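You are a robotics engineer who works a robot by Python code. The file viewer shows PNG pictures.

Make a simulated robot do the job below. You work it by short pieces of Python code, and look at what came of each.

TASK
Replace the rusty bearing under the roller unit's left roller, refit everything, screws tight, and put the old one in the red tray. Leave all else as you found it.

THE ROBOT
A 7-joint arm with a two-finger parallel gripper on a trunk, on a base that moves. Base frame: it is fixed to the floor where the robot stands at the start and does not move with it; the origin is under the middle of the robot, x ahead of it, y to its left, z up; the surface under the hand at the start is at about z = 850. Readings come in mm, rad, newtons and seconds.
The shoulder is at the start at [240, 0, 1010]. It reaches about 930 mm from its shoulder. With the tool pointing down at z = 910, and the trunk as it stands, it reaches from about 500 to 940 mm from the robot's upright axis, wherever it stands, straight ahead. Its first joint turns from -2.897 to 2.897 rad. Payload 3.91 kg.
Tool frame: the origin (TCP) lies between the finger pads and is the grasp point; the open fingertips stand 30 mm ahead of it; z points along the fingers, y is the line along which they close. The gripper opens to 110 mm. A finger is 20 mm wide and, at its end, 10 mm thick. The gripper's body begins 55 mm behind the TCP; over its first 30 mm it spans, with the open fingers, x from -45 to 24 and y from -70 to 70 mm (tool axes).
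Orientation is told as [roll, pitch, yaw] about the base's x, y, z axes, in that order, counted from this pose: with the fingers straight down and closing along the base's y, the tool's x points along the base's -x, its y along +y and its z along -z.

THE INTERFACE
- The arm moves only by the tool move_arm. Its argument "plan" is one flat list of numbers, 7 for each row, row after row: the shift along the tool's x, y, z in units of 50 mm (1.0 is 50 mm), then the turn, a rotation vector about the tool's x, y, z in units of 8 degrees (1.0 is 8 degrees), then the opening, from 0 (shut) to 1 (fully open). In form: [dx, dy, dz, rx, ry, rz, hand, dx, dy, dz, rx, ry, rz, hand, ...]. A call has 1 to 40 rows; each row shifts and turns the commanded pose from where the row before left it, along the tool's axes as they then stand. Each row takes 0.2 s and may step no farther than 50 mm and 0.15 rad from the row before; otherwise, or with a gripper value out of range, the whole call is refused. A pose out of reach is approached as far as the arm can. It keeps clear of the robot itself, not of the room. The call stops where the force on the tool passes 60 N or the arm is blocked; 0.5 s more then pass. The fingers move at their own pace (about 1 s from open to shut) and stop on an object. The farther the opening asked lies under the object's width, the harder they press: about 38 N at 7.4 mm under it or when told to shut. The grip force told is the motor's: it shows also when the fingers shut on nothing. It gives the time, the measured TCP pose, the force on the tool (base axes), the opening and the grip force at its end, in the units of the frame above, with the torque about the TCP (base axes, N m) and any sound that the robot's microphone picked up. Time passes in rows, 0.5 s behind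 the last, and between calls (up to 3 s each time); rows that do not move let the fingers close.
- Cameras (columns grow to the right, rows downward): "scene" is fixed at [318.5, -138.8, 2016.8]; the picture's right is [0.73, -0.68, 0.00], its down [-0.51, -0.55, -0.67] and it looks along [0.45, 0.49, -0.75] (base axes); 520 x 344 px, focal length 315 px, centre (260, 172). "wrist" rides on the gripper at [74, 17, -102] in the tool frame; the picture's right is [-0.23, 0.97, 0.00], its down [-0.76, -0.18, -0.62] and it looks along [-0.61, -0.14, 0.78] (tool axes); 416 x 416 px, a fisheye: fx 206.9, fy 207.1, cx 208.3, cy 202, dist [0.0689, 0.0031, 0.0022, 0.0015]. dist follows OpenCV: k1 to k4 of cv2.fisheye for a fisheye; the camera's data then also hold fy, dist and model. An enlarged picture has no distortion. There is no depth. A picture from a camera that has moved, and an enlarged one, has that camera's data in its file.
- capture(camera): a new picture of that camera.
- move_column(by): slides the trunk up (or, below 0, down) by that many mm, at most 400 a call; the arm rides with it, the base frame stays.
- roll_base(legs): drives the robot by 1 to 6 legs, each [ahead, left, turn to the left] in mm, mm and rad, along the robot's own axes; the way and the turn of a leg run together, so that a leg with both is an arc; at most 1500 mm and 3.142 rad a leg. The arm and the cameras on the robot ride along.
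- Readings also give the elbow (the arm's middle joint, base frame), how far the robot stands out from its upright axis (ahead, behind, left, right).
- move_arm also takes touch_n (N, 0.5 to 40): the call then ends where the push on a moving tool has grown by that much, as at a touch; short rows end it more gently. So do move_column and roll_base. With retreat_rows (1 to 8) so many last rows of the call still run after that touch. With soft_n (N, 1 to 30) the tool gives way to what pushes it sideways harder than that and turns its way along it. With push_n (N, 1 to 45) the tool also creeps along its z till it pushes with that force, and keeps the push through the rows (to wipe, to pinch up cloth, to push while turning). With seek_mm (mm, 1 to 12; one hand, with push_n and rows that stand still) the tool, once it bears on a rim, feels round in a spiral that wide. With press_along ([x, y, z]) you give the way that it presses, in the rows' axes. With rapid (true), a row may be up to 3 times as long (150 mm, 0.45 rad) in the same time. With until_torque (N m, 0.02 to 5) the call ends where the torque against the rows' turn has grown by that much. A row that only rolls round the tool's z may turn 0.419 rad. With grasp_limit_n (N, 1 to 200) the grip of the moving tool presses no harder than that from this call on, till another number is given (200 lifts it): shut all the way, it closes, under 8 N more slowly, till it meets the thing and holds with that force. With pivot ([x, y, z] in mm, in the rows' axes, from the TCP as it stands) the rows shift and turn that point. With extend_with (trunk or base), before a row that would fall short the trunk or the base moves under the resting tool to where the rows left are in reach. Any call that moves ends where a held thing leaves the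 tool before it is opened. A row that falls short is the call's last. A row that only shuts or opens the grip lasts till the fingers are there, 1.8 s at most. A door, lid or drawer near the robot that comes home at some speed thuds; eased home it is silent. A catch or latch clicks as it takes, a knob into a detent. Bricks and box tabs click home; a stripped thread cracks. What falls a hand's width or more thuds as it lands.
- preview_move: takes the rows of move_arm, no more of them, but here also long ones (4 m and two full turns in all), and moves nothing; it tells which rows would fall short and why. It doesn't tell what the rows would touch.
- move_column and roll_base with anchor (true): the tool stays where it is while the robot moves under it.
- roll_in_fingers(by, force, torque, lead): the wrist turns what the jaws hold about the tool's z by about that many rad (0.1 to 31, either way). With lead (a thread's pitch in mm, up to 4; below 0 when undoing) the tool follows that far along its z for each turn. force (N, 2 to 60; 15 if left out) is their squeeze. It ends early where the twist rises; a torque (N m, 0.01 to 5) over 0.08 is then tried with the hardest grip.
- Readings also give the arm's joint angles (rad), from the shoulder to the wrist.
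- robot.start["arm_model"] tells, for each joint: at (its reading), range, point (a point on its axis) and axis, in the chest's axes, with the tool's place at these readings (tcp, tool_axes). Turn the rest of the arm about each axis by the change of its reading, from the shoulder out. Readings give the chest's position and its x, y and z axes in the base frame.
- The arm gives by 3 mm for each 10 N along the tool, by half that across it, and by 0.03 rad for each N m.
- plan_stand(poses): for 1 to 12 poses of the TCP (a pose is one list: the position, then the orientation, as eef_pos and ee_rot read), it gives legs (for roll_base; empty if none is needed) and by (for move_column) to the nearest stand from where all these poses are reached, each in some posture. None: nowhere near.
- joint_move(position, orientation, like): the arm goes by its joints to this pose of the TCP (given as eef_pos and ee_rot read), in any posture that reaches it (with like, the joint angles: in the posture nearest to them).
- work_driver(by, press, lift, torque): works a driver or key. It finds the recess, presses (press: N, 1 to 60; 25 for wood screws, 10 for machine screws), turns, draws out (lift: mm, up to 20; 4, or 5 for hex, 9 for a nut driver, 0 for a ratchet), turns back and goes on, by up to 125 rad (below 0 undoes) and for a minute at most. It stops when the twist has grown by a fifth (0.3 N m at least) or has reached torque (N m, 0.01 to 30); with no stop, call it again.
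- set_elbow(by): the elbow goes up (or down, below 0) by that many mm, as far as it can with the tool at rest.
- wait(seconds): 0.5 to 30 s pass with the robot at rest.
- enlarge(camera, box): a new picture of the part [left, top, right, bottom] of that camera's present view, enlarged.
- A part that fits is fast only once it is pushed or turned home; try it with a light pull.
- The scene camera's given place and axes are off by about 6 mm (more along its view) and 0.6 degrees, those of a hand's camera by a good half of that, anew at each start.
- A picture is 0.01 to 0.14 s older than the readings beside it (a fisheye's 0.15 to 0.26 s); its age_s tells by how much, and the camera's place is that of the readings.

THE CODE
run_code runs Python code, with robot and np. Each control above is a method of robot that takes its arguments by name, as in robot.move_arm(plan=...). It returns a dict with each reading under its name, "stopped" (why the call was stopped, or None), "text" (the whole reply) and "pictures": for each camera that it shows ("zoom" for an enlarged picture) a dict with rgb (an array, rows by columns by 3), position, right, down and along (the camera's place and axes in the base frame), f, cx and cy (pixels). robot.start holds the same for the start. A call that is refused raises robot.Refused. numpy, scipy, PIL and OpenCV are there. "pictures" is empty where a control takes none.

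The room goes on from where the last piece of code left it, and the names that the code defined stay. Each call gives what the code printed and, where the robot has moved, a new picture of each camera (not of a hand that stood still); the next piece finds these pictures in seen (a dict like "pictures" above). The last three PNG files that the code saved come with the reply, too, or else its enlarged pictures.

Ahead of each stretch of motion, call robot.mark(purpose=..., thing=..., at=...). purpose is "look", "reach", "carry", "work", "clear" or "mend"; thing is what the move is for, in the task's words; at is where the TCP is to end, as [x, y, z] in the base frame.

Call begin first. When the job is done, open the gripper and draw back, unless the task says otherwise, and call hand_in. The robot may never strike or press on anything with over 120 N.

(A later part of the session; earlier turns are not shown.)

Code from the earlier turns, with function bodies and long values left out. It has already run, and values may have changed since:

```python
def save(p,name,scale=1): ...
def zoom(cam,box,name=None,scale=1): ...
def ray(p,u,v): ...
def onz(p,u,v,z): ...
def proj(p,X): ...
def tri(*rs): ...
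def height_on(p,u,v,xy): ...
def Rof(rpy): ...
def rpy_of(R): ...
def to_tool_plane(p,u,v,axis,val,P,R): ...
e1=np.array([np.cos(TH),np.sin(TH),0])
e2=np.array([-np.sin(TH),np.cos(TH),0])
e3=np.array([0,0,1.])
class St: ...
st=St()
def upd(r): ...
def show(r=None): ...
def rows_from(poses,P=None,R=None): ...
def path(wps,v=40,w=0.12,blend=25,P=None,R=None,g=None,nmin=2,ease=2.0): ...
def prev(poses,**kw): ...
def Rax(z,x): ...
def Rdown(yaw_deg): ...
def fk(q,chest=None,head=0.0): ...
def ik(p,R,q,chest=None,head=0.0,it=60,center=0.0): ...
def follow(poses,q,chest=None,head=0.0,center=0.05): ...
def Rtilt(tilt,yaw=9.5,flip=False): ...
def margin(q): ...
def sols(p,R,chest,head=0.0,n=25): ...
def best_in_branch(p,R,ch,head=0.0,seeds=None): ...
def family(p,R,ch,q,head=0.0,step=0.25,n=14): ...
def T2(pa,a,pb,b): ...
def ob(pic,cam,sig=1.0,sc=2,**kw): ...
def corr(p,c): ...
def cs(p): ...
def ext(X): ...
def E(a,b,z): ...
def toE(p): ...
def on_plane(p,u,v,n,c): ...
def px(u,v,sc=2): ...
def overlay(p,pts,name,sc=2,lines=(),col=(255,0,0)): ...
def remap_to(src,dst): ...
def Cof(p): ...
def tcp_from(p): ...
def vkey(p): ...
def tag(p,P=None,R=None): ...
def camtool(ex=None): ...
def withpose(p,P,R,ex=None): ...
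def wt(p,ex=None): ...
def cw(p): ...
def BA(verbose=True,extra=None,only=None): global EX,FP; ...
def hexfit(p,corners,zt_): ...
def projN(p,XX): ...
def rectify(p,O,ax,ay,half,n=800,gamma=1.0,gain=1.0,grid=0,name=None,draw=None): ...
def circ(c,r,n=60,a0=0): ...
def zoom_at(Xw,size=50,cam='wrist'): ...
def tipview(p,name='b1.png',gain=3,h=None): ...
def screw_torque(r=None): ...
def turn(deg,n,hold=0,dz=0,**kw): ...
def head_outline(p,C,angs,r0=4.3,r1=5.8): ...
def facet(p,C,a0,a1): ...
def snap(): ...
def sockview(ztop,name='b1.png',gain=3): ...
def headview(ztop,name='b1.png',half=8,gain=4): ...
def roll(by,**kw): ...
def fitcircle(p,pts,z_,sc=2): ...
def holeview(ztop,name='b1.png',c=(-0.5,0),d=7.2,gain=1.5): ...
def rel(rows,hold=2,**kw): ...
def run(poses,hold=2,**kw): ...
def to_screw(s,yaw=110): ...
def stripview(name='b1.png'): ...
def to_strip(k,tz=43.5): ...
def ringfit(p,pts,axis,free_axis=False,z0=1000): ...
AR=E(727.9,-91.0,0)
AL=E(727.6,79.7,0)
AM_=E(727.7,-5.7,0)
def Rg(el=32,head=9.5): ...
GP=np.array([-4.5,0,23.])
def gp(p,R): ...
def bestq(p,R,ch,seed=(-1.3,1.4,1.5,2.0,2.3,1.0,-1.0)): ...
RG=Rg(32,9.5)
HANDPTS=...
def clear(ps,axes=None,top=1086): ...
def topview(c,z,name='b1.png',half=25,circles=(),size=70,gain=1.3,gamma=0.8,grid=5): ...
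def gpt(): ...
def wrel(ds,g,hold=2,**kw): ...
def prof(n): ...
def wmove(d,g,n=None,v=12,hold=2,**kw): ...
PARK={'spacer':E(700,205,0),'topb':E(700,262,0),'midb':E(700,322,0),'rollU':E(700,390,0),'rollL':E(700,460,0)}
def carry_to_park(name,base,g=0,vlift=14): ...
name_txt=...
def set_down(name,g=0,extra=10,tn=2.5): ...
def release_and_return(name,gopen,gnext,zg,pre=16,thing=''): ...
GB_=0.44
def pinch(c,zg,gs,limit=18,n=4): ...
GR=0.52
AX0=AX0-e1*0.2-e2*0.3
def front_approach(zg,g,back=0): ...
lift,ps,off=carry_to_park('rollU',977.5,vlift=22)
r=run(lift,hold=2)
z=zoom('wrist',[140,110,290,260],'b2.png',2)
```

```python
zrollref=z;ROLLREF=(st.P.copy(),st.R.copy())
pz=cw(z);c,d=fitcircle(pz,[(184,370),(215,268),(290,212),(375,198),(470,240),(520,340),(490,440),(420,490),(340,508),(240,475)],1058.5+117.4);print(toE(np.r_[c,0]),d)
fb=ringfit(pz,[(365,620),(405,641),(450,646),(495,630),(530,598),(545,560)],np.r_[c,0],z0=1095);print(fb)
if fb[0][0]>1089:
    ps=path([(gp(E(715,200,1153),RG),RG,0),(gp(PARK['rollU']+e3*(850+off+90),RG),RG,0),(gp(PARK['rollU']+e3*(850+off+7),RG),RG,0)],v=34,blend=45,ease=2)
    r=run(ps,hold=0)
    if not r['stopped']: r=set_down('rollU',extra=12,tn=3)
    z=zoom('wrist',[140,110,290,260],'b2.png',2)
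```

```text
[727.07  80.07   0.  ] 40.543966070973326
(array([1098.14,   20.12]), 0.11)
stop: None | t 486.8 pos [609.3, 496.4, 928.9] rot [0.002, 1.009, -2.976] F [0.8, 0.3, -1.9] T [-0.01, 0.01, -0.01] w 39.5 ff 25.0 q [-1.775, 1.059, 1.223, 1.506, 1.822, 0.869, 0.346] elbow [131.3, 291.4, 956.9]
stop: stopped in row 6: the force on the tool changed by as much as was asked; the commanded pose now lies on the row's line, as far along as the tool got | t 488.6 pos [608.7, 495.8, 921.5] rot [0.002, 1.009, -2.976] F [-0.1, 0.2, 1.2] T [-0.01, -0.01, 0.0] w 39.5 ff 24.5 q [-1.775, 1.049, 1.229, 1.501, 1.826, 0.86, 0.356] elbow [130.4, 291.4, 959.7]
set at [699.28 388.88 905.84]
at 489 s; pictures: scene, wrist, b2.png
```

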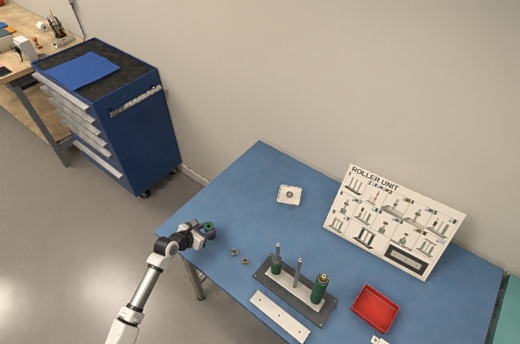

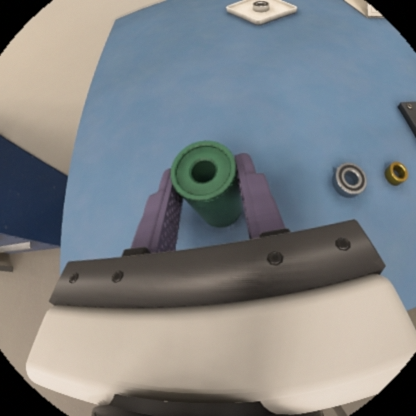

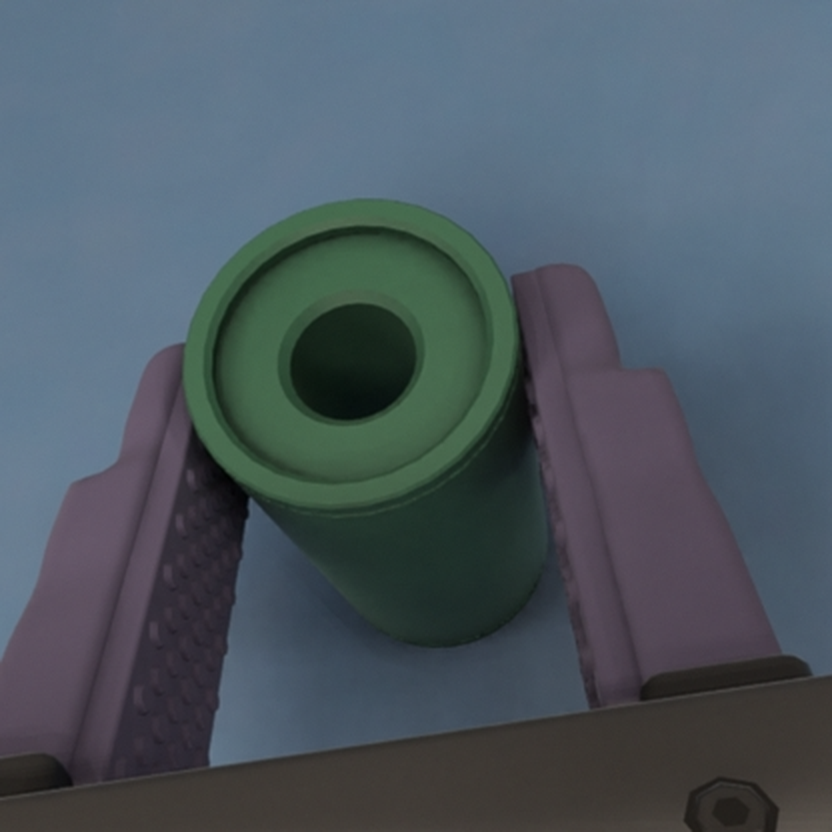

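```python
def release(name,gopen,d=(0,0,25)):
    R=st.R.copy();P=st.P.copy()
    robot.mark(purpose='clear',thing=name_txt.get(name,name),at=[float(x) for x in P+E(*d)])
    return run([(P,R,gopen)]*3+path([(P+E(*d),R,gopen)],g=gopen,v=24,ease=1),hold=0)
r=release('rollU',GR,(-45,0,32))
robot.mark(purpose='reach',thing='middle bearing of the left roller',at=[float(x) for x in gp(AX0+e3*983,RG)])
a=toE(AX0)
ps=path([(gp(E(660,200,1000),RG),RG,GB_),(gp(E(680,a[1],1022),RG),RG,GB_),(gp(E(a[0],a[1],996),RG),RG,GB_)],v=34,blend=22,ease=2.5)
print([np.round(toE(p+R@GP)).tolist() for p,R,g in ps]);r=run(ps);snap();p=topview(AX0,981.8,circles=(14,32));print(toE(gpt()))
```

```text
stop: None | t 490.8 pos [563.4, 488.5, 952.4] rot [0.0, 1.01, -2.976] F [-0.2, -0.2, 0.0] T [0.02, -0.02, 0.0] w 57.6 ff 0.0 q [-1.895, 1.058, 1.222, 1.637, 1.803, 0.935, 0.325] elbow [93.3, 284.4, 962.5]
[[654.0, 382.0, 939.0], [654.0, 364.0, 945.0], [655.0, 337.0, 954.0], [656.0, 304.0, 965.0], [657.0, 272.0, 976.0], [659.0, 239.0, 987.0], [660.0, 207.0, 997.0], [664.0, 173.0, 1005.0], [670.0, 140.0, 1011.0], [676.0, 107.0, 1017.0], [688.0, 82.0, 1017.0], [708.0, 80.0, 1006.0], [722.0, 80.0, 999.0], [727.0, 80.0, 996.0]]
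stop: None | t 494.1 pos [686.9, 195.0, 1013.3] rot [0.003, 1.014, -2.971] F [0.3, -0.6, 0.0] T [-0.02, -0.01, -0.02] w 48.2 ff 0.1 q [-1.511, 1.096, 1.283, 2.154, 2.447, 1.218, -0.632] elbow [217.4, 294.1, 963.2]
[727.87  79.77 998.07]
at 494 s; pictures: scene, wrist, b1.png
```

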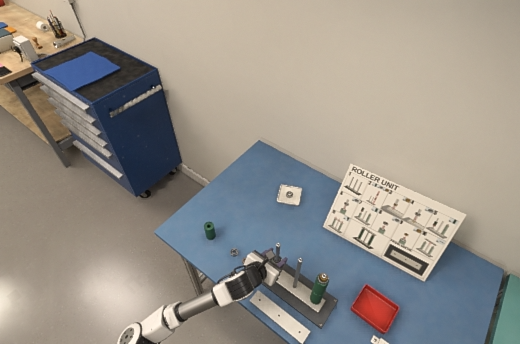

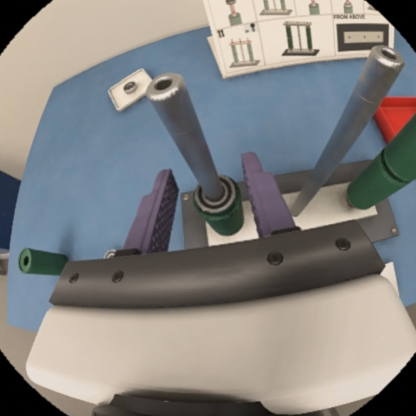

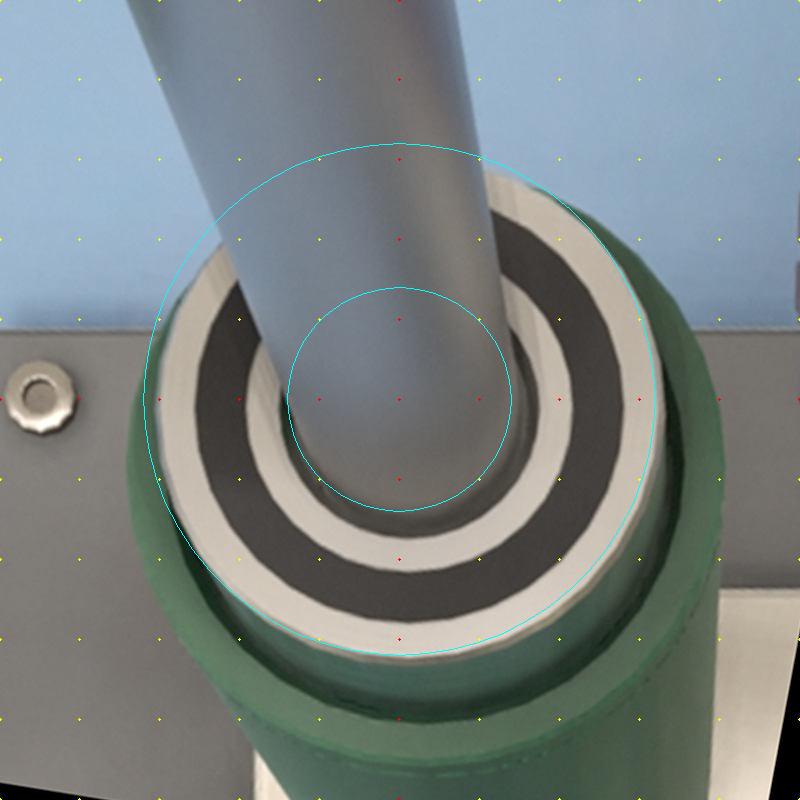

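```python
r=pinch(AX0+e1*0.1-e2*0.45,982.3,(GB_,.40),limit=22);z0=zoom('wrist',[150,110,270,230],'b1.png',2)
if 29<r['width']<33:
    lift,ps,off=carry_to_park('midb',969.0,vlift=16)
    r=run(lift,hold=2);snap();print(toE(gpt()),r.get('mean force'))
    z=zoom('wrist',[150,110,270,230],'b2.png',2)
```

```text
d [ -0.77  -0.52 -15.77]
stop: None | t 497.9 pos [686.5, 194.8, 998.5] rot [0.001, 1.015, -2.972] F [-0.4, -0.6, -0.4] T [0.01, 0.02, -0.01] w 31.0 ff 22.3 q [-1.527, 1.066, 1.316, 2.155, 2.478, 1.197, -0.623] elbow [212.0, 291.1, 952.1]
[726.59  78.89 983.04] [-0.01, 0.17, 0.04]
stop: None | t 500.4 pos [688.2, 195.7, 1123.8] rot [0.001, 1.015, -2.972] F [0.5, -0.1, -0.8] T [0.0, 0.01, -0.01] w 31.0 ff 22.2 q [-1.417, 1.3, 1.07, 2.103, 2.229, 1.344, -0.661] elbow [249.7, 313.4, 1040.1]
[ 727.4    79.75 1109.09] [0.19, 0.41, -0.53]
at 500 s; pictures: scene, wrist, b1.png, b2.png
```

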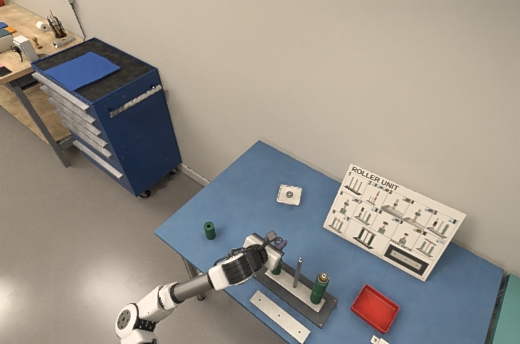

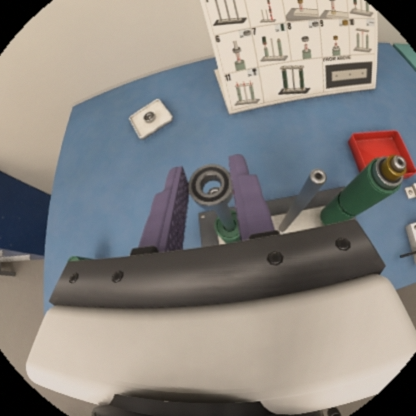

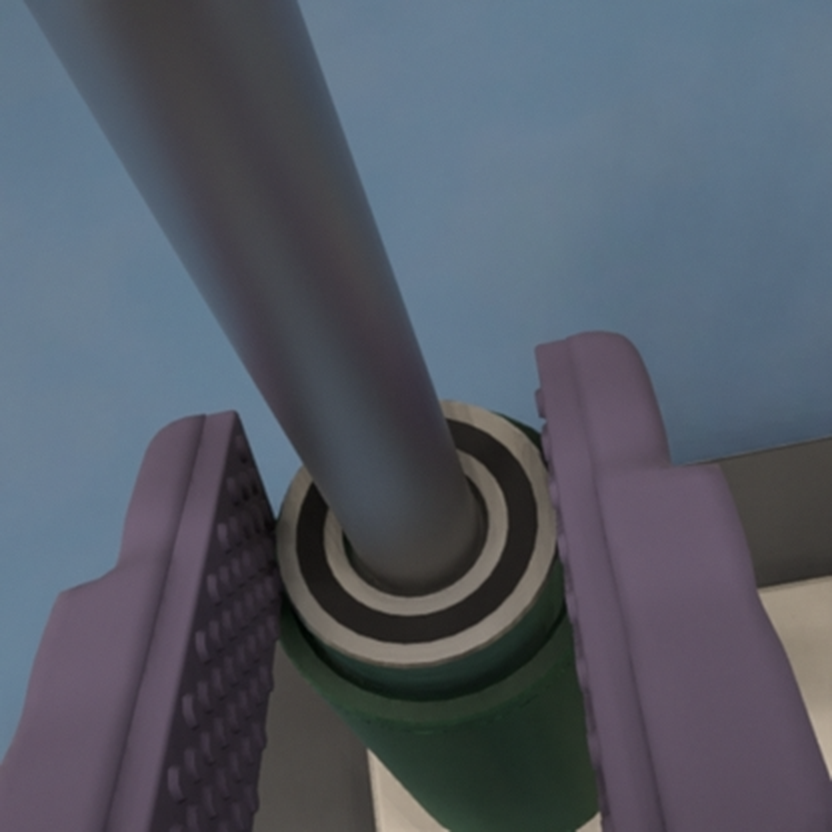

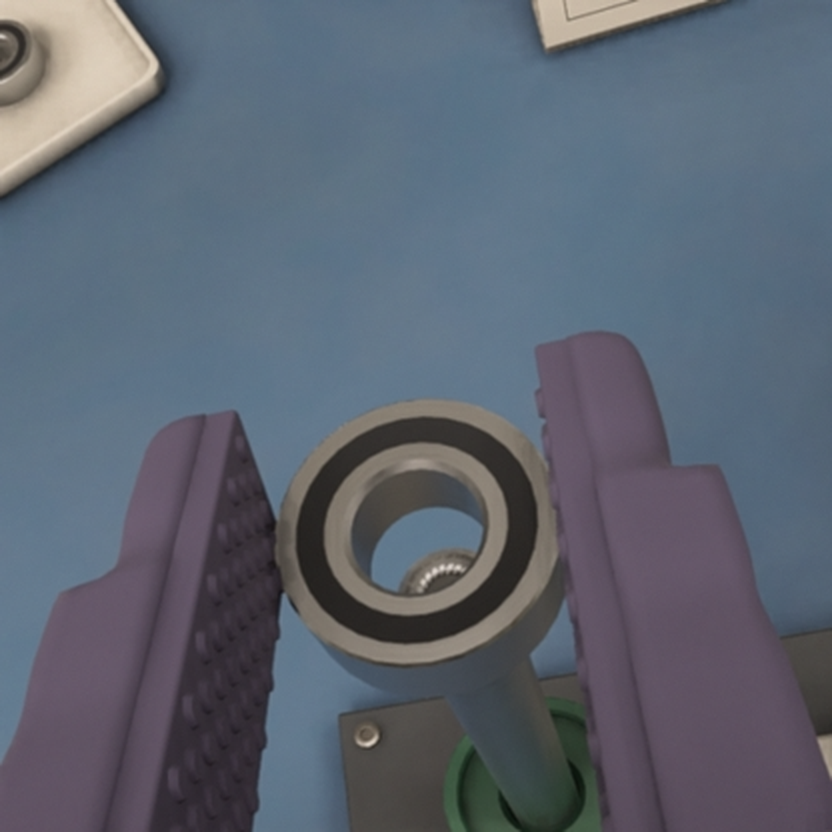

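```python
zbrref=z;BRREF=(st.P.copy(),st.R.copy())
def to_park(name,off,ztop):
    tgt=PARK[name]+e3*(850+off)
    return path([(gp(E(715,200,ztop),RG),RG,0),(gp(tgt+e3*90,RG),RG,0),(gp(tgt+e3*6,RG),RG,0)],v=36,blend=45,ease=2)
r=run(to_park('midb',13.6,1110),hold=0)
if not r['stopped']: r=set_down('midb')
z=zoom('wrist',[140,110,290,260],'b2.png',2)
```

```text
stop: None | t 503.6 pos [620.6, 431.0, 883.6] rot [0.0, 1.015, -2.974] F [-0.5, -0.4, -1.2] T [-0.02, 0.02, 0.0] w 31.0 ff 22.0 q [-1.805, 0.883, 1.251, 1.689, 2.063, 0.894, 0.218] elbow [132.3, 256.8, 899.9]
stop: stopped in row 6: the force on the tool changed by as much as was asked; the commanded pose now lies on the row's line, as far along as the tool got | t 505.2 pos [621.7, 431.0, 877.5] rot [0.001, 1.015, -2.972] F [0.6, 1.0, 0.5] T [0.0, -0.01, -0.01] w 31.0 ff 22.2 q [-1.803, 0.876, 1.255, 1.679, 2.063, 0.885, 0.229] elbow [129.4, 252.5, 895.8]
set at [701.29 322.1  862.23]
at 505 s; pictures: scene, wrist, b2.png
```

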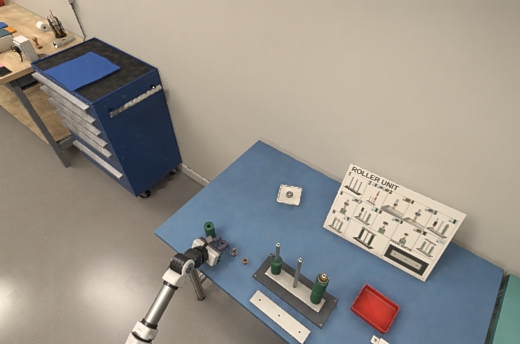

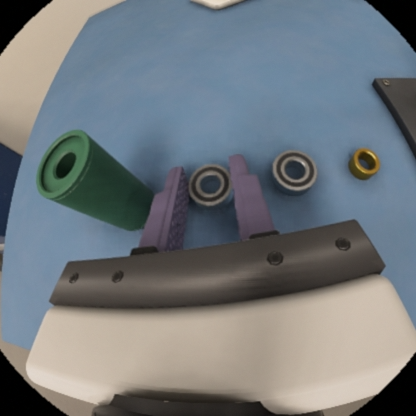

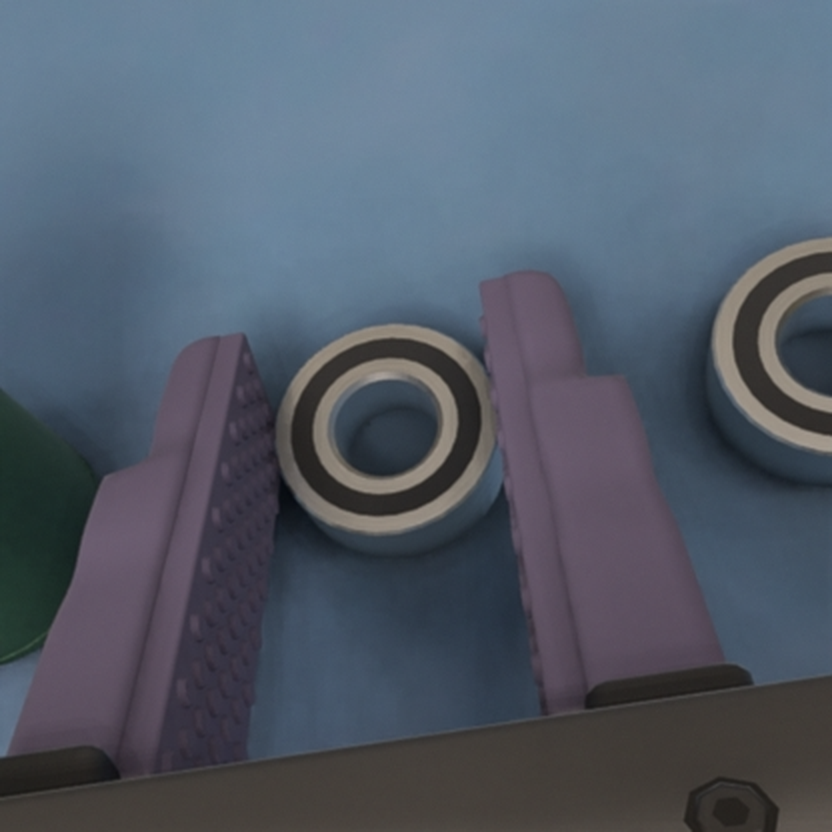

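```python
r=release('midb',0.39,(-8,0,30))
robot.mark(purpose='reach',thing='lower roller',at=[float(x) for x in gp(AX0+e3*948,RG)])
ps=path([(gp(E(665,190,955),RG),RG,GR),(gp(E(672,a[1],980),RG),RG,GR),(gp(E(a[0]-0.6,a[1]-0.5,948),RG),RG,GR)],v=34,blend=20,ease=2.5)
print([np.round(toE(p+R@GP)).tolist() for p,R,g in ps]);r=run(ps);snap();p=topview(AX0,972.5,circles=(14,17,34,40),half=30,size=90);print(toE(gpt()))
```

```text
stop: None | t 507.0 pos [613.2, 427.6, 908.8] rot [-0.001, 1.016, -2.981] F [0.5, 0.1, 0.2] T [0.01, 0.0, -0.02] w 43.0 ff 0.1 q [-1.817, 0.911, 1.23, 1.728, 2.039, 0.934, 0.199] elbow [122.4, 265.2, 908.5]
[[691.0, 314.0, 896.0], [688.0, 299.0, 903.0], [683.0, 275.0, 915.0], [677.0, 246.0, 928.0], [671.0, 217.0, 942.0], [666.0, 188.0, 955.0], [667.0, 156.0, 963.0], [669.0, 125.0, 970.0], [672.0, 94.0, 977.0], [688.0, 80.0, 971.0], [709.0, 79.0, 958.0], [722.0, 79.0, 951.0], [726.0, 79.0, 948.0]]
stop: None | t 510.1 pos [687.6, 196.2, 964.1] rot [0.007, 1.01, -2.968] F [0.4, 0.0, -0.1] T [0.01, 0.02, 0.0] w 57.0 ff 0.0 q [-1.524, 0.881, 1.29, 2.143, 2.566, 1.222, -0.485] elbow [207.4, 255.2, 898.5]
[728.    80.64 948.61]
at 510 s; pictures: scene, wrist, b1.png
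```

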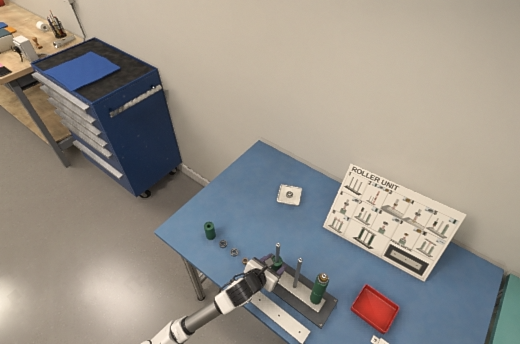

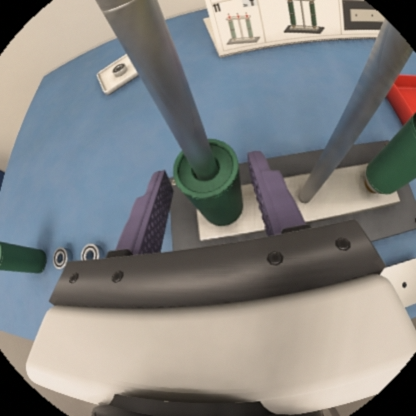

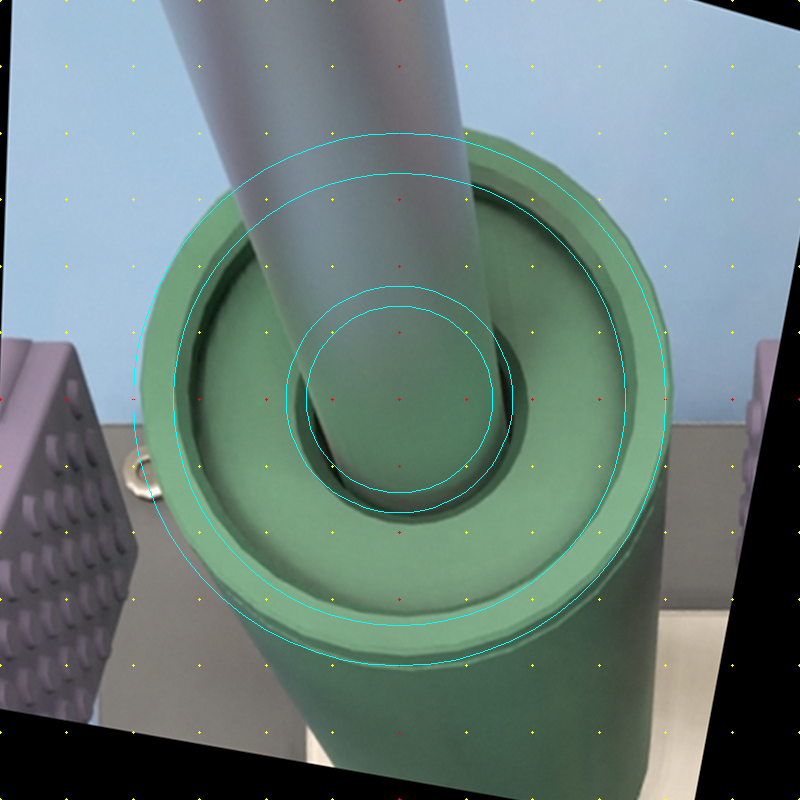

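```python
r=wrel([(0,-0.7,0),(0,-0.7,0),(0,0,0),(0,0,0)],[.46,.42,0,0],hold=5,grasp_limit_n=28);snap();print(toE(gpt()),r.get('mean force'))
G0=gpt();off=G0[2]-892.7
robot.mark(purpose='carry',thing='lower roller to the table',at=[float(x) for x in gp(PARK['rollL']+e3*(850+off),RG)])
R=st.R.copy();lift=path([(st.P+e3*203,R,0)],v=24,ease=2)
r=prev(lift)
if 'every row' in r['text']:
    r=run(lift,hold=2);snap();print(toE(gpt()),r.get('mean force'))
    z=zoom('wrist',[140,110,290,260],'b2.png',2)
```

```text
stop: None | t 512.7 pos [687.3, 195.2, 963.9] rot [0.003, 1.011, -2.968] F [0.0, 0.5, 0.0] T [0.02, -0.01, -0.02] w 39.3 ff 25.6 q [-1.522, 0.88, 1.29, 2.147, 2.567, 1.225, -0.487] elbow [209.7, 253.8, 898.6]
[726.81  79.65 948.1 ] [-0.03, 0.03, 0.13]
every row is in reach
stop: None | t 515.4 pos [687.2, 195.5, 1166.3] rot [0.003, 1.012, -2.968] F [-0.3, 0.3, -0.7] T [0.0, 0.05, -0.02] w 39.3 ff 24.9 q [-1.314, 1.285, 0.908, 2.056, 2.21, 1.482, -0.593] elbow [278.7, 304.0, 1040.3]
[ 727.29   80.25 1151.2 ] [-0.27, -0.07, -0.9]
at 515 s; pictures: scene, wrist, b2.png
```

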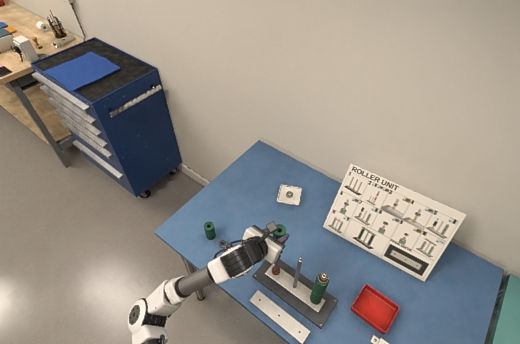

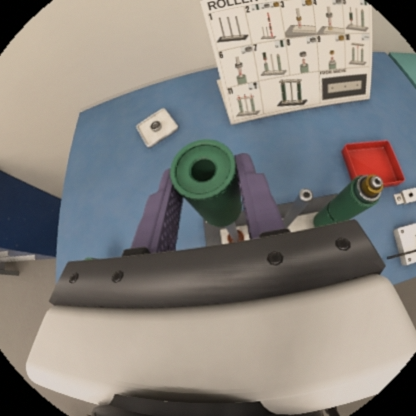

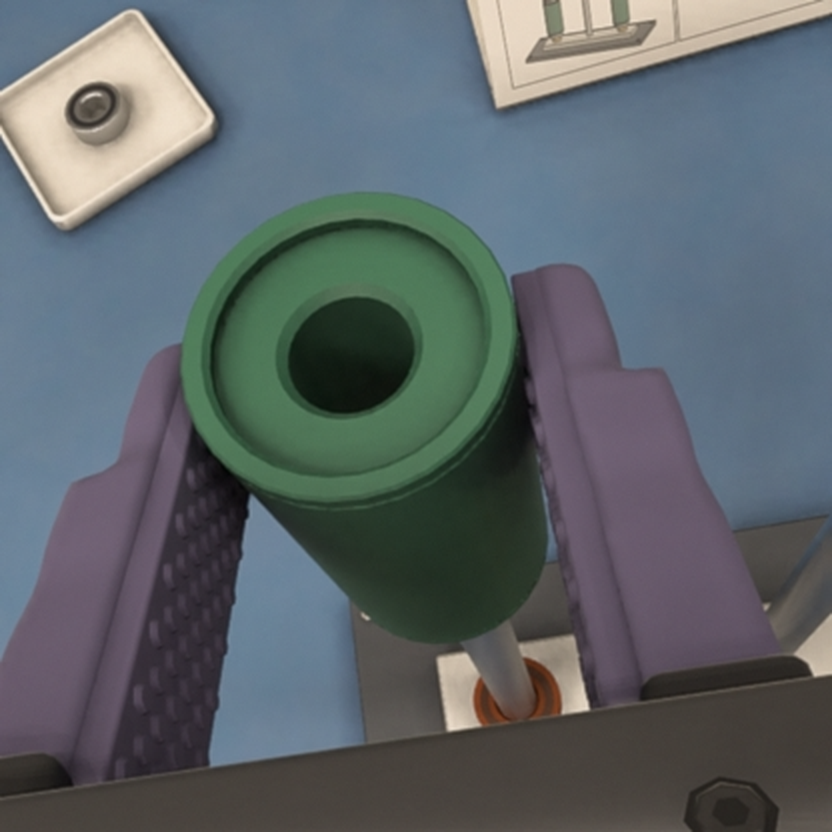

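```python
zrollref2=z;ROLLREF2=(st.P.copy(),st.R.copy())
tgt=PARK['rollL']+e3*(850+off)
ps=path([(gp(E(712,290,1150),RG),RG,0),(gp(tgt+e3*130,RG),RG,0),(gp(tgt+e3*7,RG),RG,0)],v=36,blend=50,ease=2)
print([np.round(toE(p+R@GP)[1:]).tolist() for p,R,g in ps]);r=prev(ps)
if 'every row' in r['text']:
    r=run(ps,hold=0)
    if not r['stopped']: r=set_down('rollL',extra=12,tn=3)
```

```text
[[90.0, 1151.0], [113.0, 1151.0], [150.0, 1151.0], [187.0, 1151.0], [224.0, 1150.0], [261.0, 1149.0], [296.0, 1140.0], [328.0, 1124.0], [359.0, 1104.0], [389.0, 1083.0], [420.0, 1062.0], [445.0, 1038.0], [458.0, 1008.0], [460.0, 972.0], [460.0, 940.0], [460.0, 920.0], [460.0, 912.0]]
every row is in reach
stop: None | t 519.3 pos [598.9, 567.2, 927.9] rot [0.003, 1.014, -2.977] F [0.3, 0.6, -0.6] T [0.03, 0.08, 0.01] w 39.3 ff 25.1 q [-1.58, 0.988, 0.838, 1.218, 1.855, 1.061, 0.637] elbow [188.7, 285.4, 943.1]
stop: stopped in row 6: the force on the tool changed by as much as was asked; the commanded pose now lies on the row's line, as far along as the tool got | t 521.1 pos [598.0, 565.9, 921.8] rot [0.001, 1.014, -2.977] F [1.0, -0.1, 0.1] T [0.0, 0.03, 0.01] w 39.3 ff 24.5 q [-1.578, 0.979, 0.841, 1.211, 1.857, 1.051, 0.649] elbow [185.7, 285.1, 939.0]
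set at [700.22 460.23 906.16]
at 521 s; pictures: scene, wrist
```

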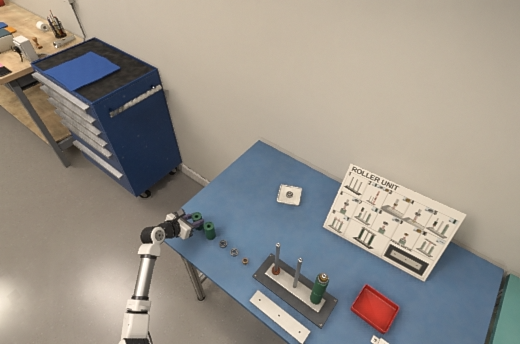

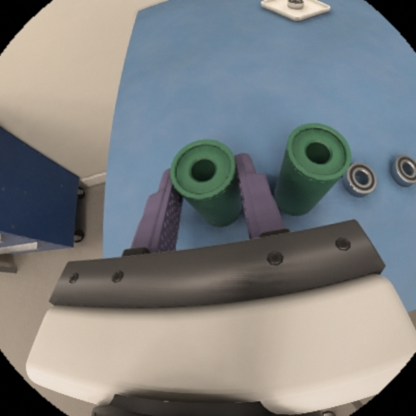

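```python
r=release('rollL',0.46,(-52,0,34))
robot.mark(purpose='reach',thing='rusty bearing',at=[float(x) for x in gp(AX0+e3*890,RG)])
ps=path([(gp(E(650,200,942),RG),RG,GB_),(gp(E(678,a[1],930),RG),RG,GB_),(gp(E(a[0],a[1]-0.4,900),RG),RG,GB_)],v=34,blend=22,ease=2.5)
ps2=path([(gp(E(a[0],a[1]-0.4,889),RG),RG,GB_)],P=ps[-1][0],R=RG)
print([np.round(toE(p+R@GP)).tolist() for p,R,g in ps]);r=prev(ps+ps2)
if 'every row' in r['text']:
    r=run(ps);snap();p=topview(AX0,895.5,circles=(14,32));print(toE(gpt()))
```

```text
stop: None | t 523.2 pos [547.0, 557.4, 955.0] rot [0.003, 1.014, -2.977] F [0.2, -0.7, 0.1] T [-0.02, -0.01, 0.0] w 50.5 ff 0.1 q [-1.705, 0.956, 0.84, 1.382, 1.852, 1.154, 0.59] elbow [146.8, 280.3, 932.7]
[[649.0, 452.0, 939.0], [649.0, 434.0, 939.0], [649.0, 405.0, 940.0], [649.0, 371.0, 940.0], [649.0, 337.0, 940.0], [649.0, 303.0, 941.0], [650.0, 269.0, 941.0], [650.0, 235.0, 942.0], [651.0, 201.0, 941.0], [657.0, 168.0, 939.0], [665.0, 135.0, 936.0], [673.0, 102.0, 932.0], [688.0, 81.0, 924.0], [709.0, 79.0, 911.0], [722.0, 79.0, 903.0], [727.0, 79.0, 900.0]]
every row is in reach
stop: None | t 526.9 pos [687.6, 196.5, 915.4] rot [-0.005, 1.011, -2.977] F [0.2, 0.2, -0.7] T [0.0, -0.01, 0.02] w 48.3 ff 0.0 q [-1.491, 0.586, 1.196, 2.115, 2.69, 1.237, -0.232] elbow [213.7, 177.8, 829.1]
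[727.95  79.69 899.82]
at 527 s; pictures: scene, wrist, b1.png
```

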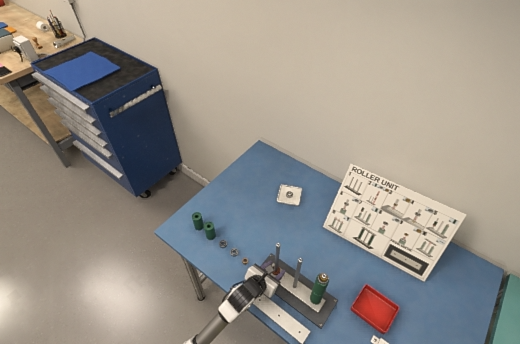

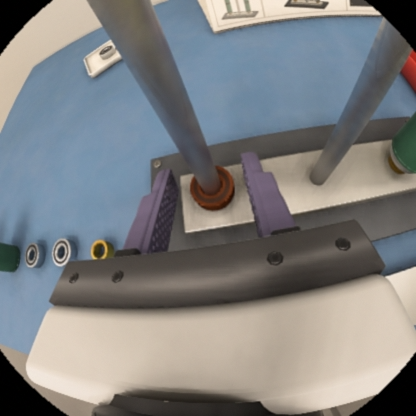

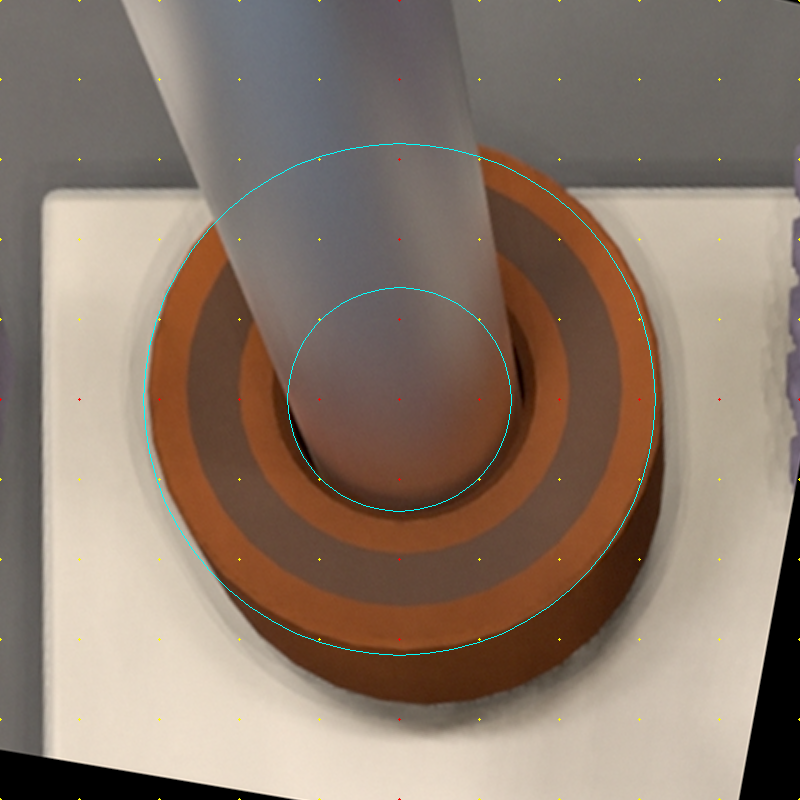

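```python
r=pinch(AX0+e1*0.5-e2*0.25,891.5,(GB_,.40),limit=25,n=3)
RUSTG=gpt().copy()
if 29<r['width']<33:
    robot.mark(purpose='carry',thing='rusty bearing to the red tray',at=[870.,-128.,880.])
    lift=path([(st.P+e3*214,st.R.copy(),0)],v=18,ease=2);r=run(lift,hold=2);snap();print(toE(gpt()),r.get('mean force'))
    z=zoom('wrist',[150,110,270,230],'b2.png',2);ztw=zoom('wrist',[330,105,416,200],'b1.png',2);zts=zoom('scene',[335,275,420,340],'b3.png',2)
```

```text
d [-0.45 -0.24 -8.32]
stop: None | t 530.0 pos [687.5, 195.0, 906.8] rot [-0.003, 1.012, -2.981] F [0.1, -0.2, -0.4] T [0.0, 0.0, -0.02] w 31.0 ff 21.8 q [-1.506, 0.565, 1.211, 2.11, 2.698, 1.22, -0.216] elbow [211.0, 172.3, 822.2]
[727.1   79.87 891.74] [0.26, -0.25, 0.19]
stop: None | t 533.3 pos [686.6, 195.4, 1120.6] rot [-0.005, 1.009, -2.98] F [0.5, -0.2, -0.3] T [0.01, 0.0, 0.02] w 31.0 ff 21.9 q [-1.239, 1.059, 0.841, 2.105, 2.375, 1.557, -0.464] elbow [295.9, 272.7, 964.8]
[ 727.1    79.31 1105.22] [0.09, -0.04, -0.43]
at 533 s; pictures: scene, wrist, b2.png, b1.png, b3.png
```

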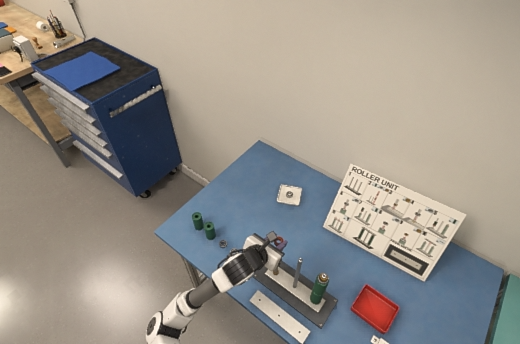

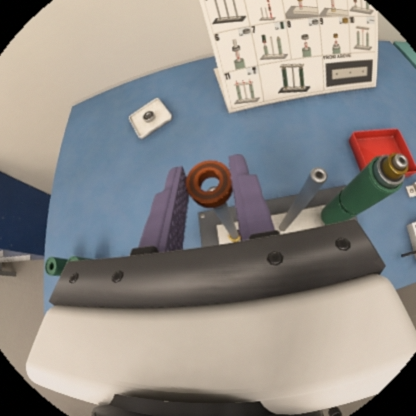

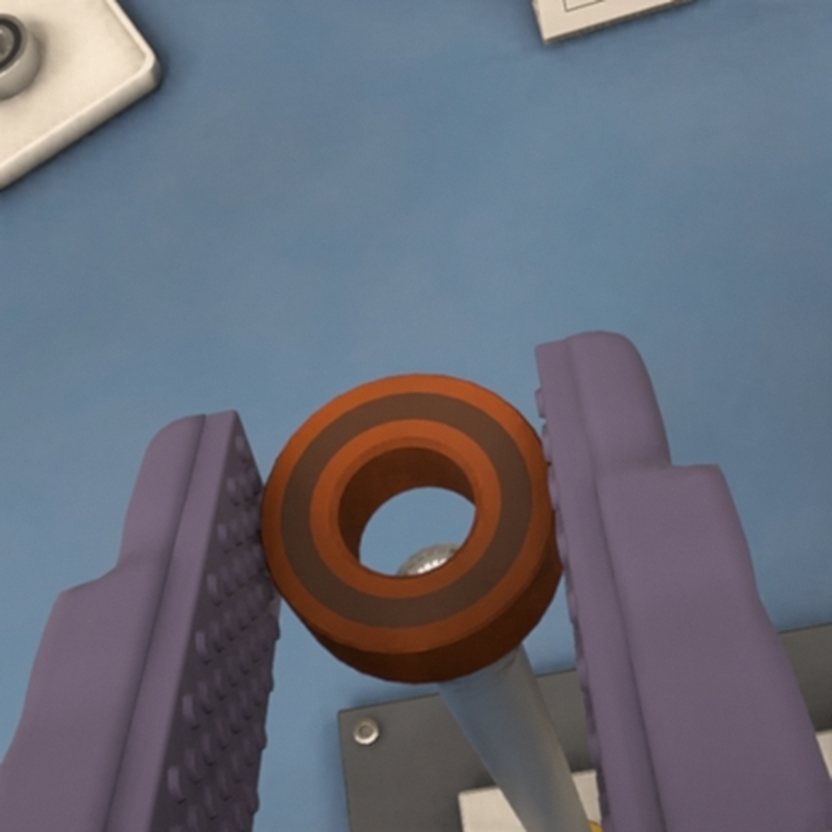

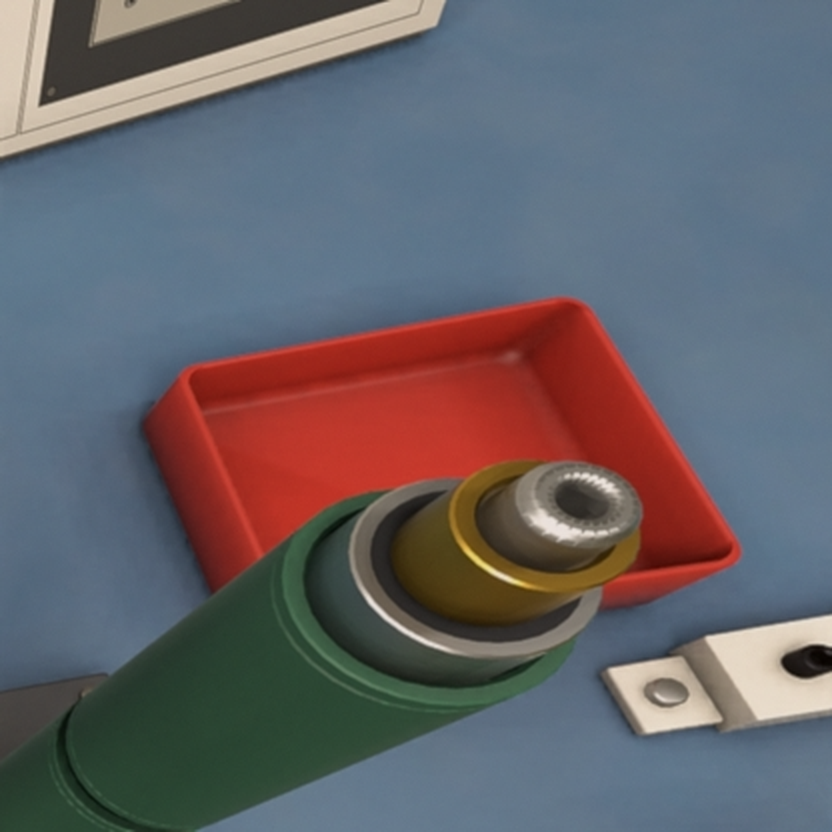

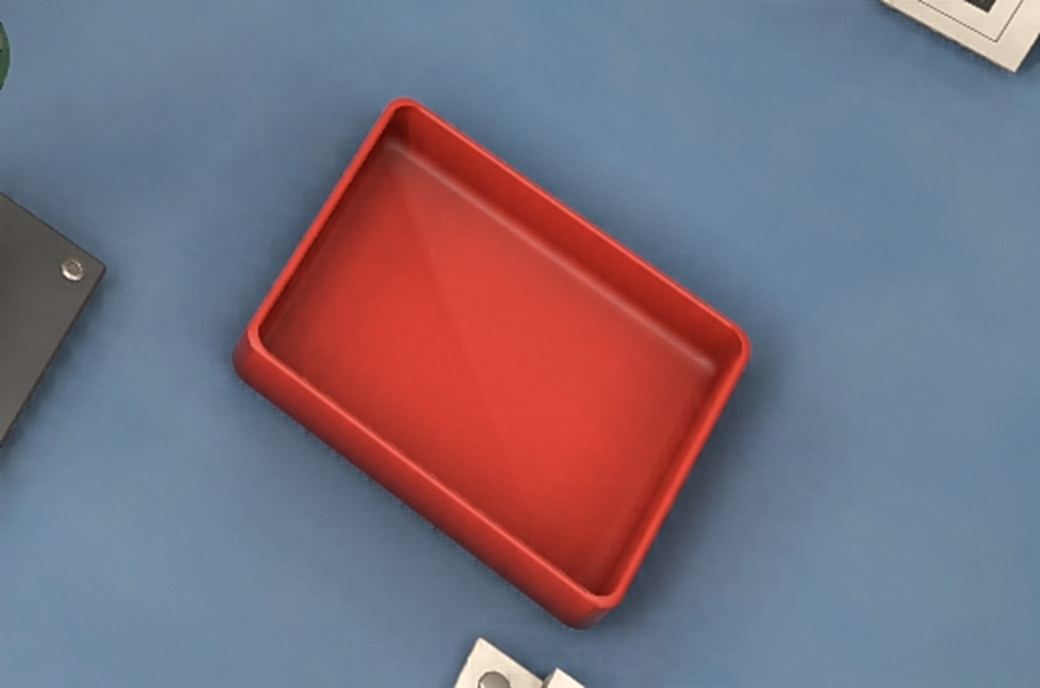

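```python
for a_,b_ in [((187,368),(401,98)),((578,299),(749,345)),((740,554),(606,607))]:
    Xr,e_=tri(ray(cw(ztw),*px(*a_)),ray(cs(zts),*px(*b_)));print(toE(Xr),e_)
print('NL',toE(onz(cs(zts),*px(248,338),885)))
def armclear(ps,q=None,ch=None,top=1086):
    q=np.array(st.r['joint angles']) if q is None else q;ch=ch or st.r['chest position'];out=[];mm=9;wv=0
    for p,R,g in ps:
        q,e,pts=ik(p,R,q,ch,it=8,center=0.02);wv=max(wv,e);mm=min(mm,margin(q))
        Q=np.vstack([pts[3]+(pts[5]-pts[3])*s for s in np.linspace(0,1,12)]+[pts[5]+(p-R[:,2]*90-pts[5])*s for s in np.linspace(0,1,5)]);m=1e9
        for A in (AL,AM_,AR):
            dh=np.linalg.norm(Q[:,:2]-A[:2],axis=1);m=min(m,np.hypot(np.maximum(dh-20,0),np.maximum(Q[:,2]-top,0)).min())
        out.append(int(m))
    return out,q,round(wv,1),round(mm,2),pts[3]
Rt=Rg(58,0)
TR=E(848,-275,850)
ps=path([(gp(E(690,40,1150),RG),RG,0),(gp(E(720,-200,1160),Rg(50,0)),Rg(50,0),0),(gp(TR+e3*130-e1*20,Rt),Rt,0),(gp(TR+e3*32,Rt),Rt,0)],v=36,blend=50)
print(len(ps),clear(ps));print(armclear(ps));r=prev(ps)
Q=gp(TR+e3*17,Rt)+HANDPTS@Rt.T;print(np.array([toE(q_) for q_ in Q[np.argsort(Q[:,2])[:14]]]).round())
```

```text
[ 889.95 -208.56  882.67] [0.02, 0.02]
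[ 885.63 -335.1   879.15] [0.12, 0.12]
[ 781.14 -330.17  879.69] [0.39, 0.39]
NL [ 783.74 -203.94  885.  ]
20 [22, 32, 48, 59, 58, 60, 62, 62, 65, 69, 73, 62, 51, 59, 68, 73, 77, 78, 79, 79]
([119, 138, 162, 168, 169, 171, 169, 173, 180, 177, 164, 148, 139, 136, 117, 100, 89, 85, 84, 83], array([-0.47,  1.29,  1.32,  1.32,  2.3 ,  1.34, -0.8 ]), np.float64(0.0), np.float64(0.2), array([ 489.35,   98.46, 1030.46]))
every row is in reach
[[ 840. -314.  858.]
 [ 854. -235.  858.]
 [ 857. -317.  869.]
 [ 870. -238.  869.]
 [ 838. -233.  884.]
 [ 825. -312.  884.]
 [ 855. -236.  894.]
 [ 842. -314.  894.]
 [ 785. -193.  912.]
 [ 773. -263.  912.]
 [ 762. -332.  912.]
 [ 769. -191.  937.]
 [ 746. -329.  937.]
 [ 758. -260.  937.]]
at 533 s; pictures: scene, wrist
```

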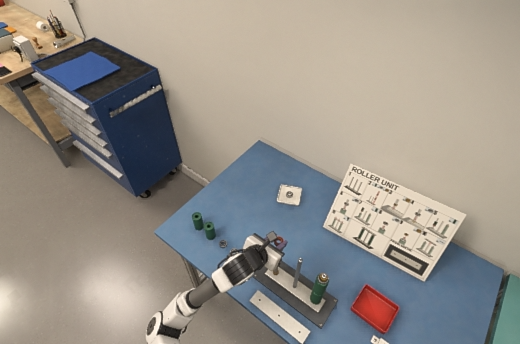

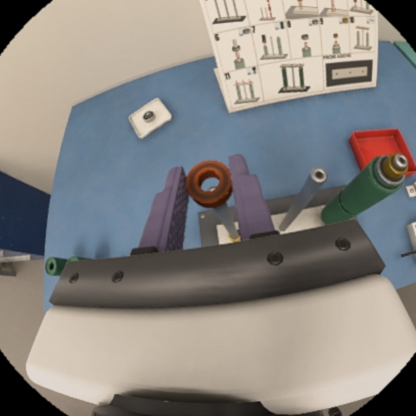

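```python
TR=E(846,-279,850)
for el,hd in ((48,0),(48,15),(55,15),(52,22)):
    Rt=Rg(el,hd)
    ps=path([(gp(E(700,30,1140),RG),RG,0),(gp(E(740,-220,1140),Rg(42,hd)),Rg(42,hd),0),(gp(TR+e3*130-e1*15,Rt),Rt,0),(gp(TR+e3*18,Rt),Rt,0)],v=36,blend=50)
    Q=gp(TR+e3*15,Rt)+HANDPTS[:18]@Rt.T
    print(el,hd,min(clear(ps)),armclear(ps),'body low',Q[:,2].min().round())
```

```text
48 0 20 ([117, 134, 150, 151, 152, 148, 145, 149, 158, 161, 155, 143, 138, 130, 114, 105, 103, 102, 102, 101], array([-0.53,  1.2 ,  1.36,  1.46,  2.53,  1.25, -0.91]), np.float64(0.0), np.float64(0.28), array([472.13, 113.25, 997.67])) body low 896.0
48 15 20 ([117, 134, 150, 151, 153, 147, 147, 153, 166, 173, 170, 161, 156, 140, 128, 120, 118, 117, 116, 116], array([-0.45,  1.3 ,  1.46,  1.4 ,  2.54,  1.36, -1.23]), np.float64(0.0), np.float64(0.14), array([ 491.19,   91.58, 1027.69])) body low 896.0
55 15 20 ([117, 134, 150, 151, 153, 147, 147, 153, 166, 173, 171, 162, 154, 137, 122, 112, 108, 107, 107, 107], array([-0.42,  1.31,  1.39,  1.31,  2.43,  1.4 , -1.14]), np.float64(0.0), np.float64(0.14), array([ 496.24,   80.28, 1031.82])) body low 906.0
52 22 20 ([117, 134, 150, 151, 154, 147, 147, 155, 170, 179, 178, 169, 157, 142, 130, 121, 118, 117, 117, 117], array([-0.39,  1.33,  1.44,  1.3 ,  2.48,  1.44, -1.3 ]), np.float64(0.0), np.float64(0.08), array([ 500.59,   71.49, 1038.14])) body low 902.0
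at 533 s; pictures: none, as the robot has not moved
```

```python
Rt=Rg(50,9.5)
ps=path([(gp(E(700,30,1140),RG),RG,0),(gp(E(740,-220,1140),Rg(42,9.5)),Rg(42,9.5),0),(gp(TR+e3*130-e1*15,Rt),Rt,0),(gp(TR+e3*25,Rt),Rt,0)],v=36,blend=50,ease=2.5)
r=run(ps,hold=0)
if not r['stopped']:
    r=wrel([(0,0,-2.2)]*7,0,hold=1,touch_n=2.5);snap();print(toE(gpt()))
```

```text
stop: None | t 537.7 pos [871.4, -137.6, 894.5] rot [0.002, 0.699, -2.979] F [0.4, -0.3, -0.3] T [0.01, -0.01, 0.02] w 31.0 ff 22.1 q [-0.475, 1.29, 1.419, 1.401, 2.487, 1.325, -1.103] elbow [487.6, 97.8, 1029.8]
stop: stopped in row 7: the force on the tool changed by as much as was asked; the commanded pose now lies on the row's line, as far along as the tool got | t 539.6 pos [870.4, -137.0, 885.4] rot [0.002, 0.701, -2.977] F [-0.4, 0.3, 0.5] T [0.01, -0.06, -0.03] w 31.0 ff 21.7 q [-0.476, 1.278, 1.429, 1.398, 2.501, 1.312, -1.108] elbow [488.4, 99.7, 1023.3]
[ 846.68 -278.56  864.98]
at 540 s; pictures: scene, wrist
```

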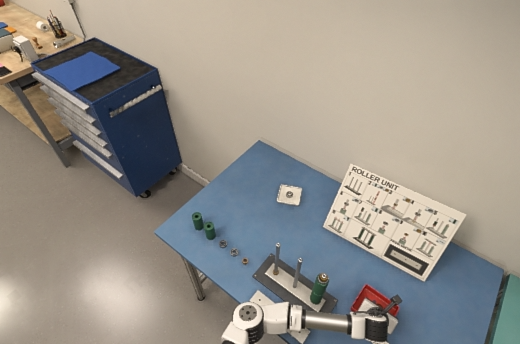

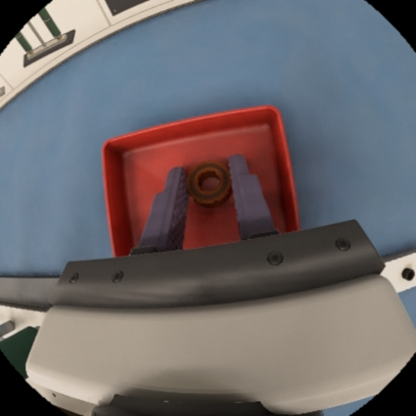

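```python
name_txt['rusty']='rusty bearing'
r=release('rusty',0.40,(-12,0,50))
NBp=np.array([1022.5,429.5,861])
for cx in (63,100,140):
  for cy in (140,180,220):
    for cz in (1125,1050):
        q,m,pts=bestq(gp(NBp,Rg(32,20)),Rg(32,20),[cx,cy,cz]);print((cx,cy,cz),q,round(m,2),pts[3].round())
```

```text
stop: None | t 541.6 pos [857.5, -138.3, 935.2] rot [0.001, 0.698, -2.978] F [-0.1, 0.8, 0.3] T [-0.01, 0.01, 0.03] w 44.0 ff 0.0 q [-0.492, 1.333, 1.384, 1.471, 2.447, 1.4, -1.105] elbow [488.1, 108.2, 1041.7]
(63, 140, 1125) [-0.44  1.39  1.88  0.24  1.67  0.36 -0.42] -24.97 [ 496.  260. 1051.]
(63, 140, 1050) [-0.53  1.48  1.58  0.42  2.01  0.52 -0.49] 0.38 [ 490.  290. 1017.]
(63, 180, 1125) [-0.49  1.4   1.7   0.44  2.16  0.45 -0.75] 0.4 [ 492.  314. 1059.]
(63, 180, 1050) [-0.57  1.5   1.65  0.62  2.18  0.59 -0.76] 0.58 [ 484.  345. 1022.]
(63, 220, 1125) [-0.51  1.42  1.76  0.6   2.31  0.52 -0.99] 0.55 [ 490.  362. 1065.]
(63, 220, 1050) [-0.57  1.52  1.69  0.73  2.27  0.64 -0.93] 0.59 [ 484.  385. 1026.]
(100, 140, 1125) [-0.72  1.4   1.69  0.76  2.35  0.51 -0.89] 0.52 [ 489.  347. 1059.]
(100, 140, 1050) [-0.77  1.49  1.62  0.86  2.27  0.63 -0.82] 0.59 [ 483.  363. 1019.]
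(100, 180, 1125) [-0.72  1.41  1.72  0.87  2.45  0.58 -1.06] 0.41 [ 490.  387. 1063.]
(100, 180, 1050) [-0.76  1.5   1.65  0.95  2.36  0.69 -0.96] 0.51 [ 485.  401. 1023.]
(100, 220, 1125) [-0.69  1.43  1.75  0.94  2.52  0.65 -1.18] 0.35 [ 495.  421. 1068.]
(100, 220, 1050) [-0.73  1.52  1.67  1.02  2.41  0.75 -1.07] 0.45 [ 491.  434. 1027.]
(140, 140, 1125) [-0.89  1.37  1.65  1.05  2.52  0.62 -1.01] 0.34 [ 488.  392. 1051.]
(140, 140, 1050) [-0.92  1.47  1.6   1.13  2.4   0.72 -0.93] 0.46 [ 484.  404. 1012.]
(140, 180, 1125) [-0.87  1.39  1.69  1.13  2.59  0.69 -1.14] 0.27 [ 494.  428. 1056.]
(140, 180, 1050) [-0.9   1.48  1.62  1.2   2.46  0.78 -1.05] 0.4 [ 490.  439. 1016.]
(140, 220, 1125) [-0.84  1.41  1.73  1.19  2.63  0.75 -1.25] 0.23 [ 503.  460. 1062.]
(140, 220, 1050) [-0.87  1.5   1.65  1.26  2.5   0.84 -1.15] 0.36 [ 499.  471. 1022.]
at 542 s; pictures: scene, wrist
```

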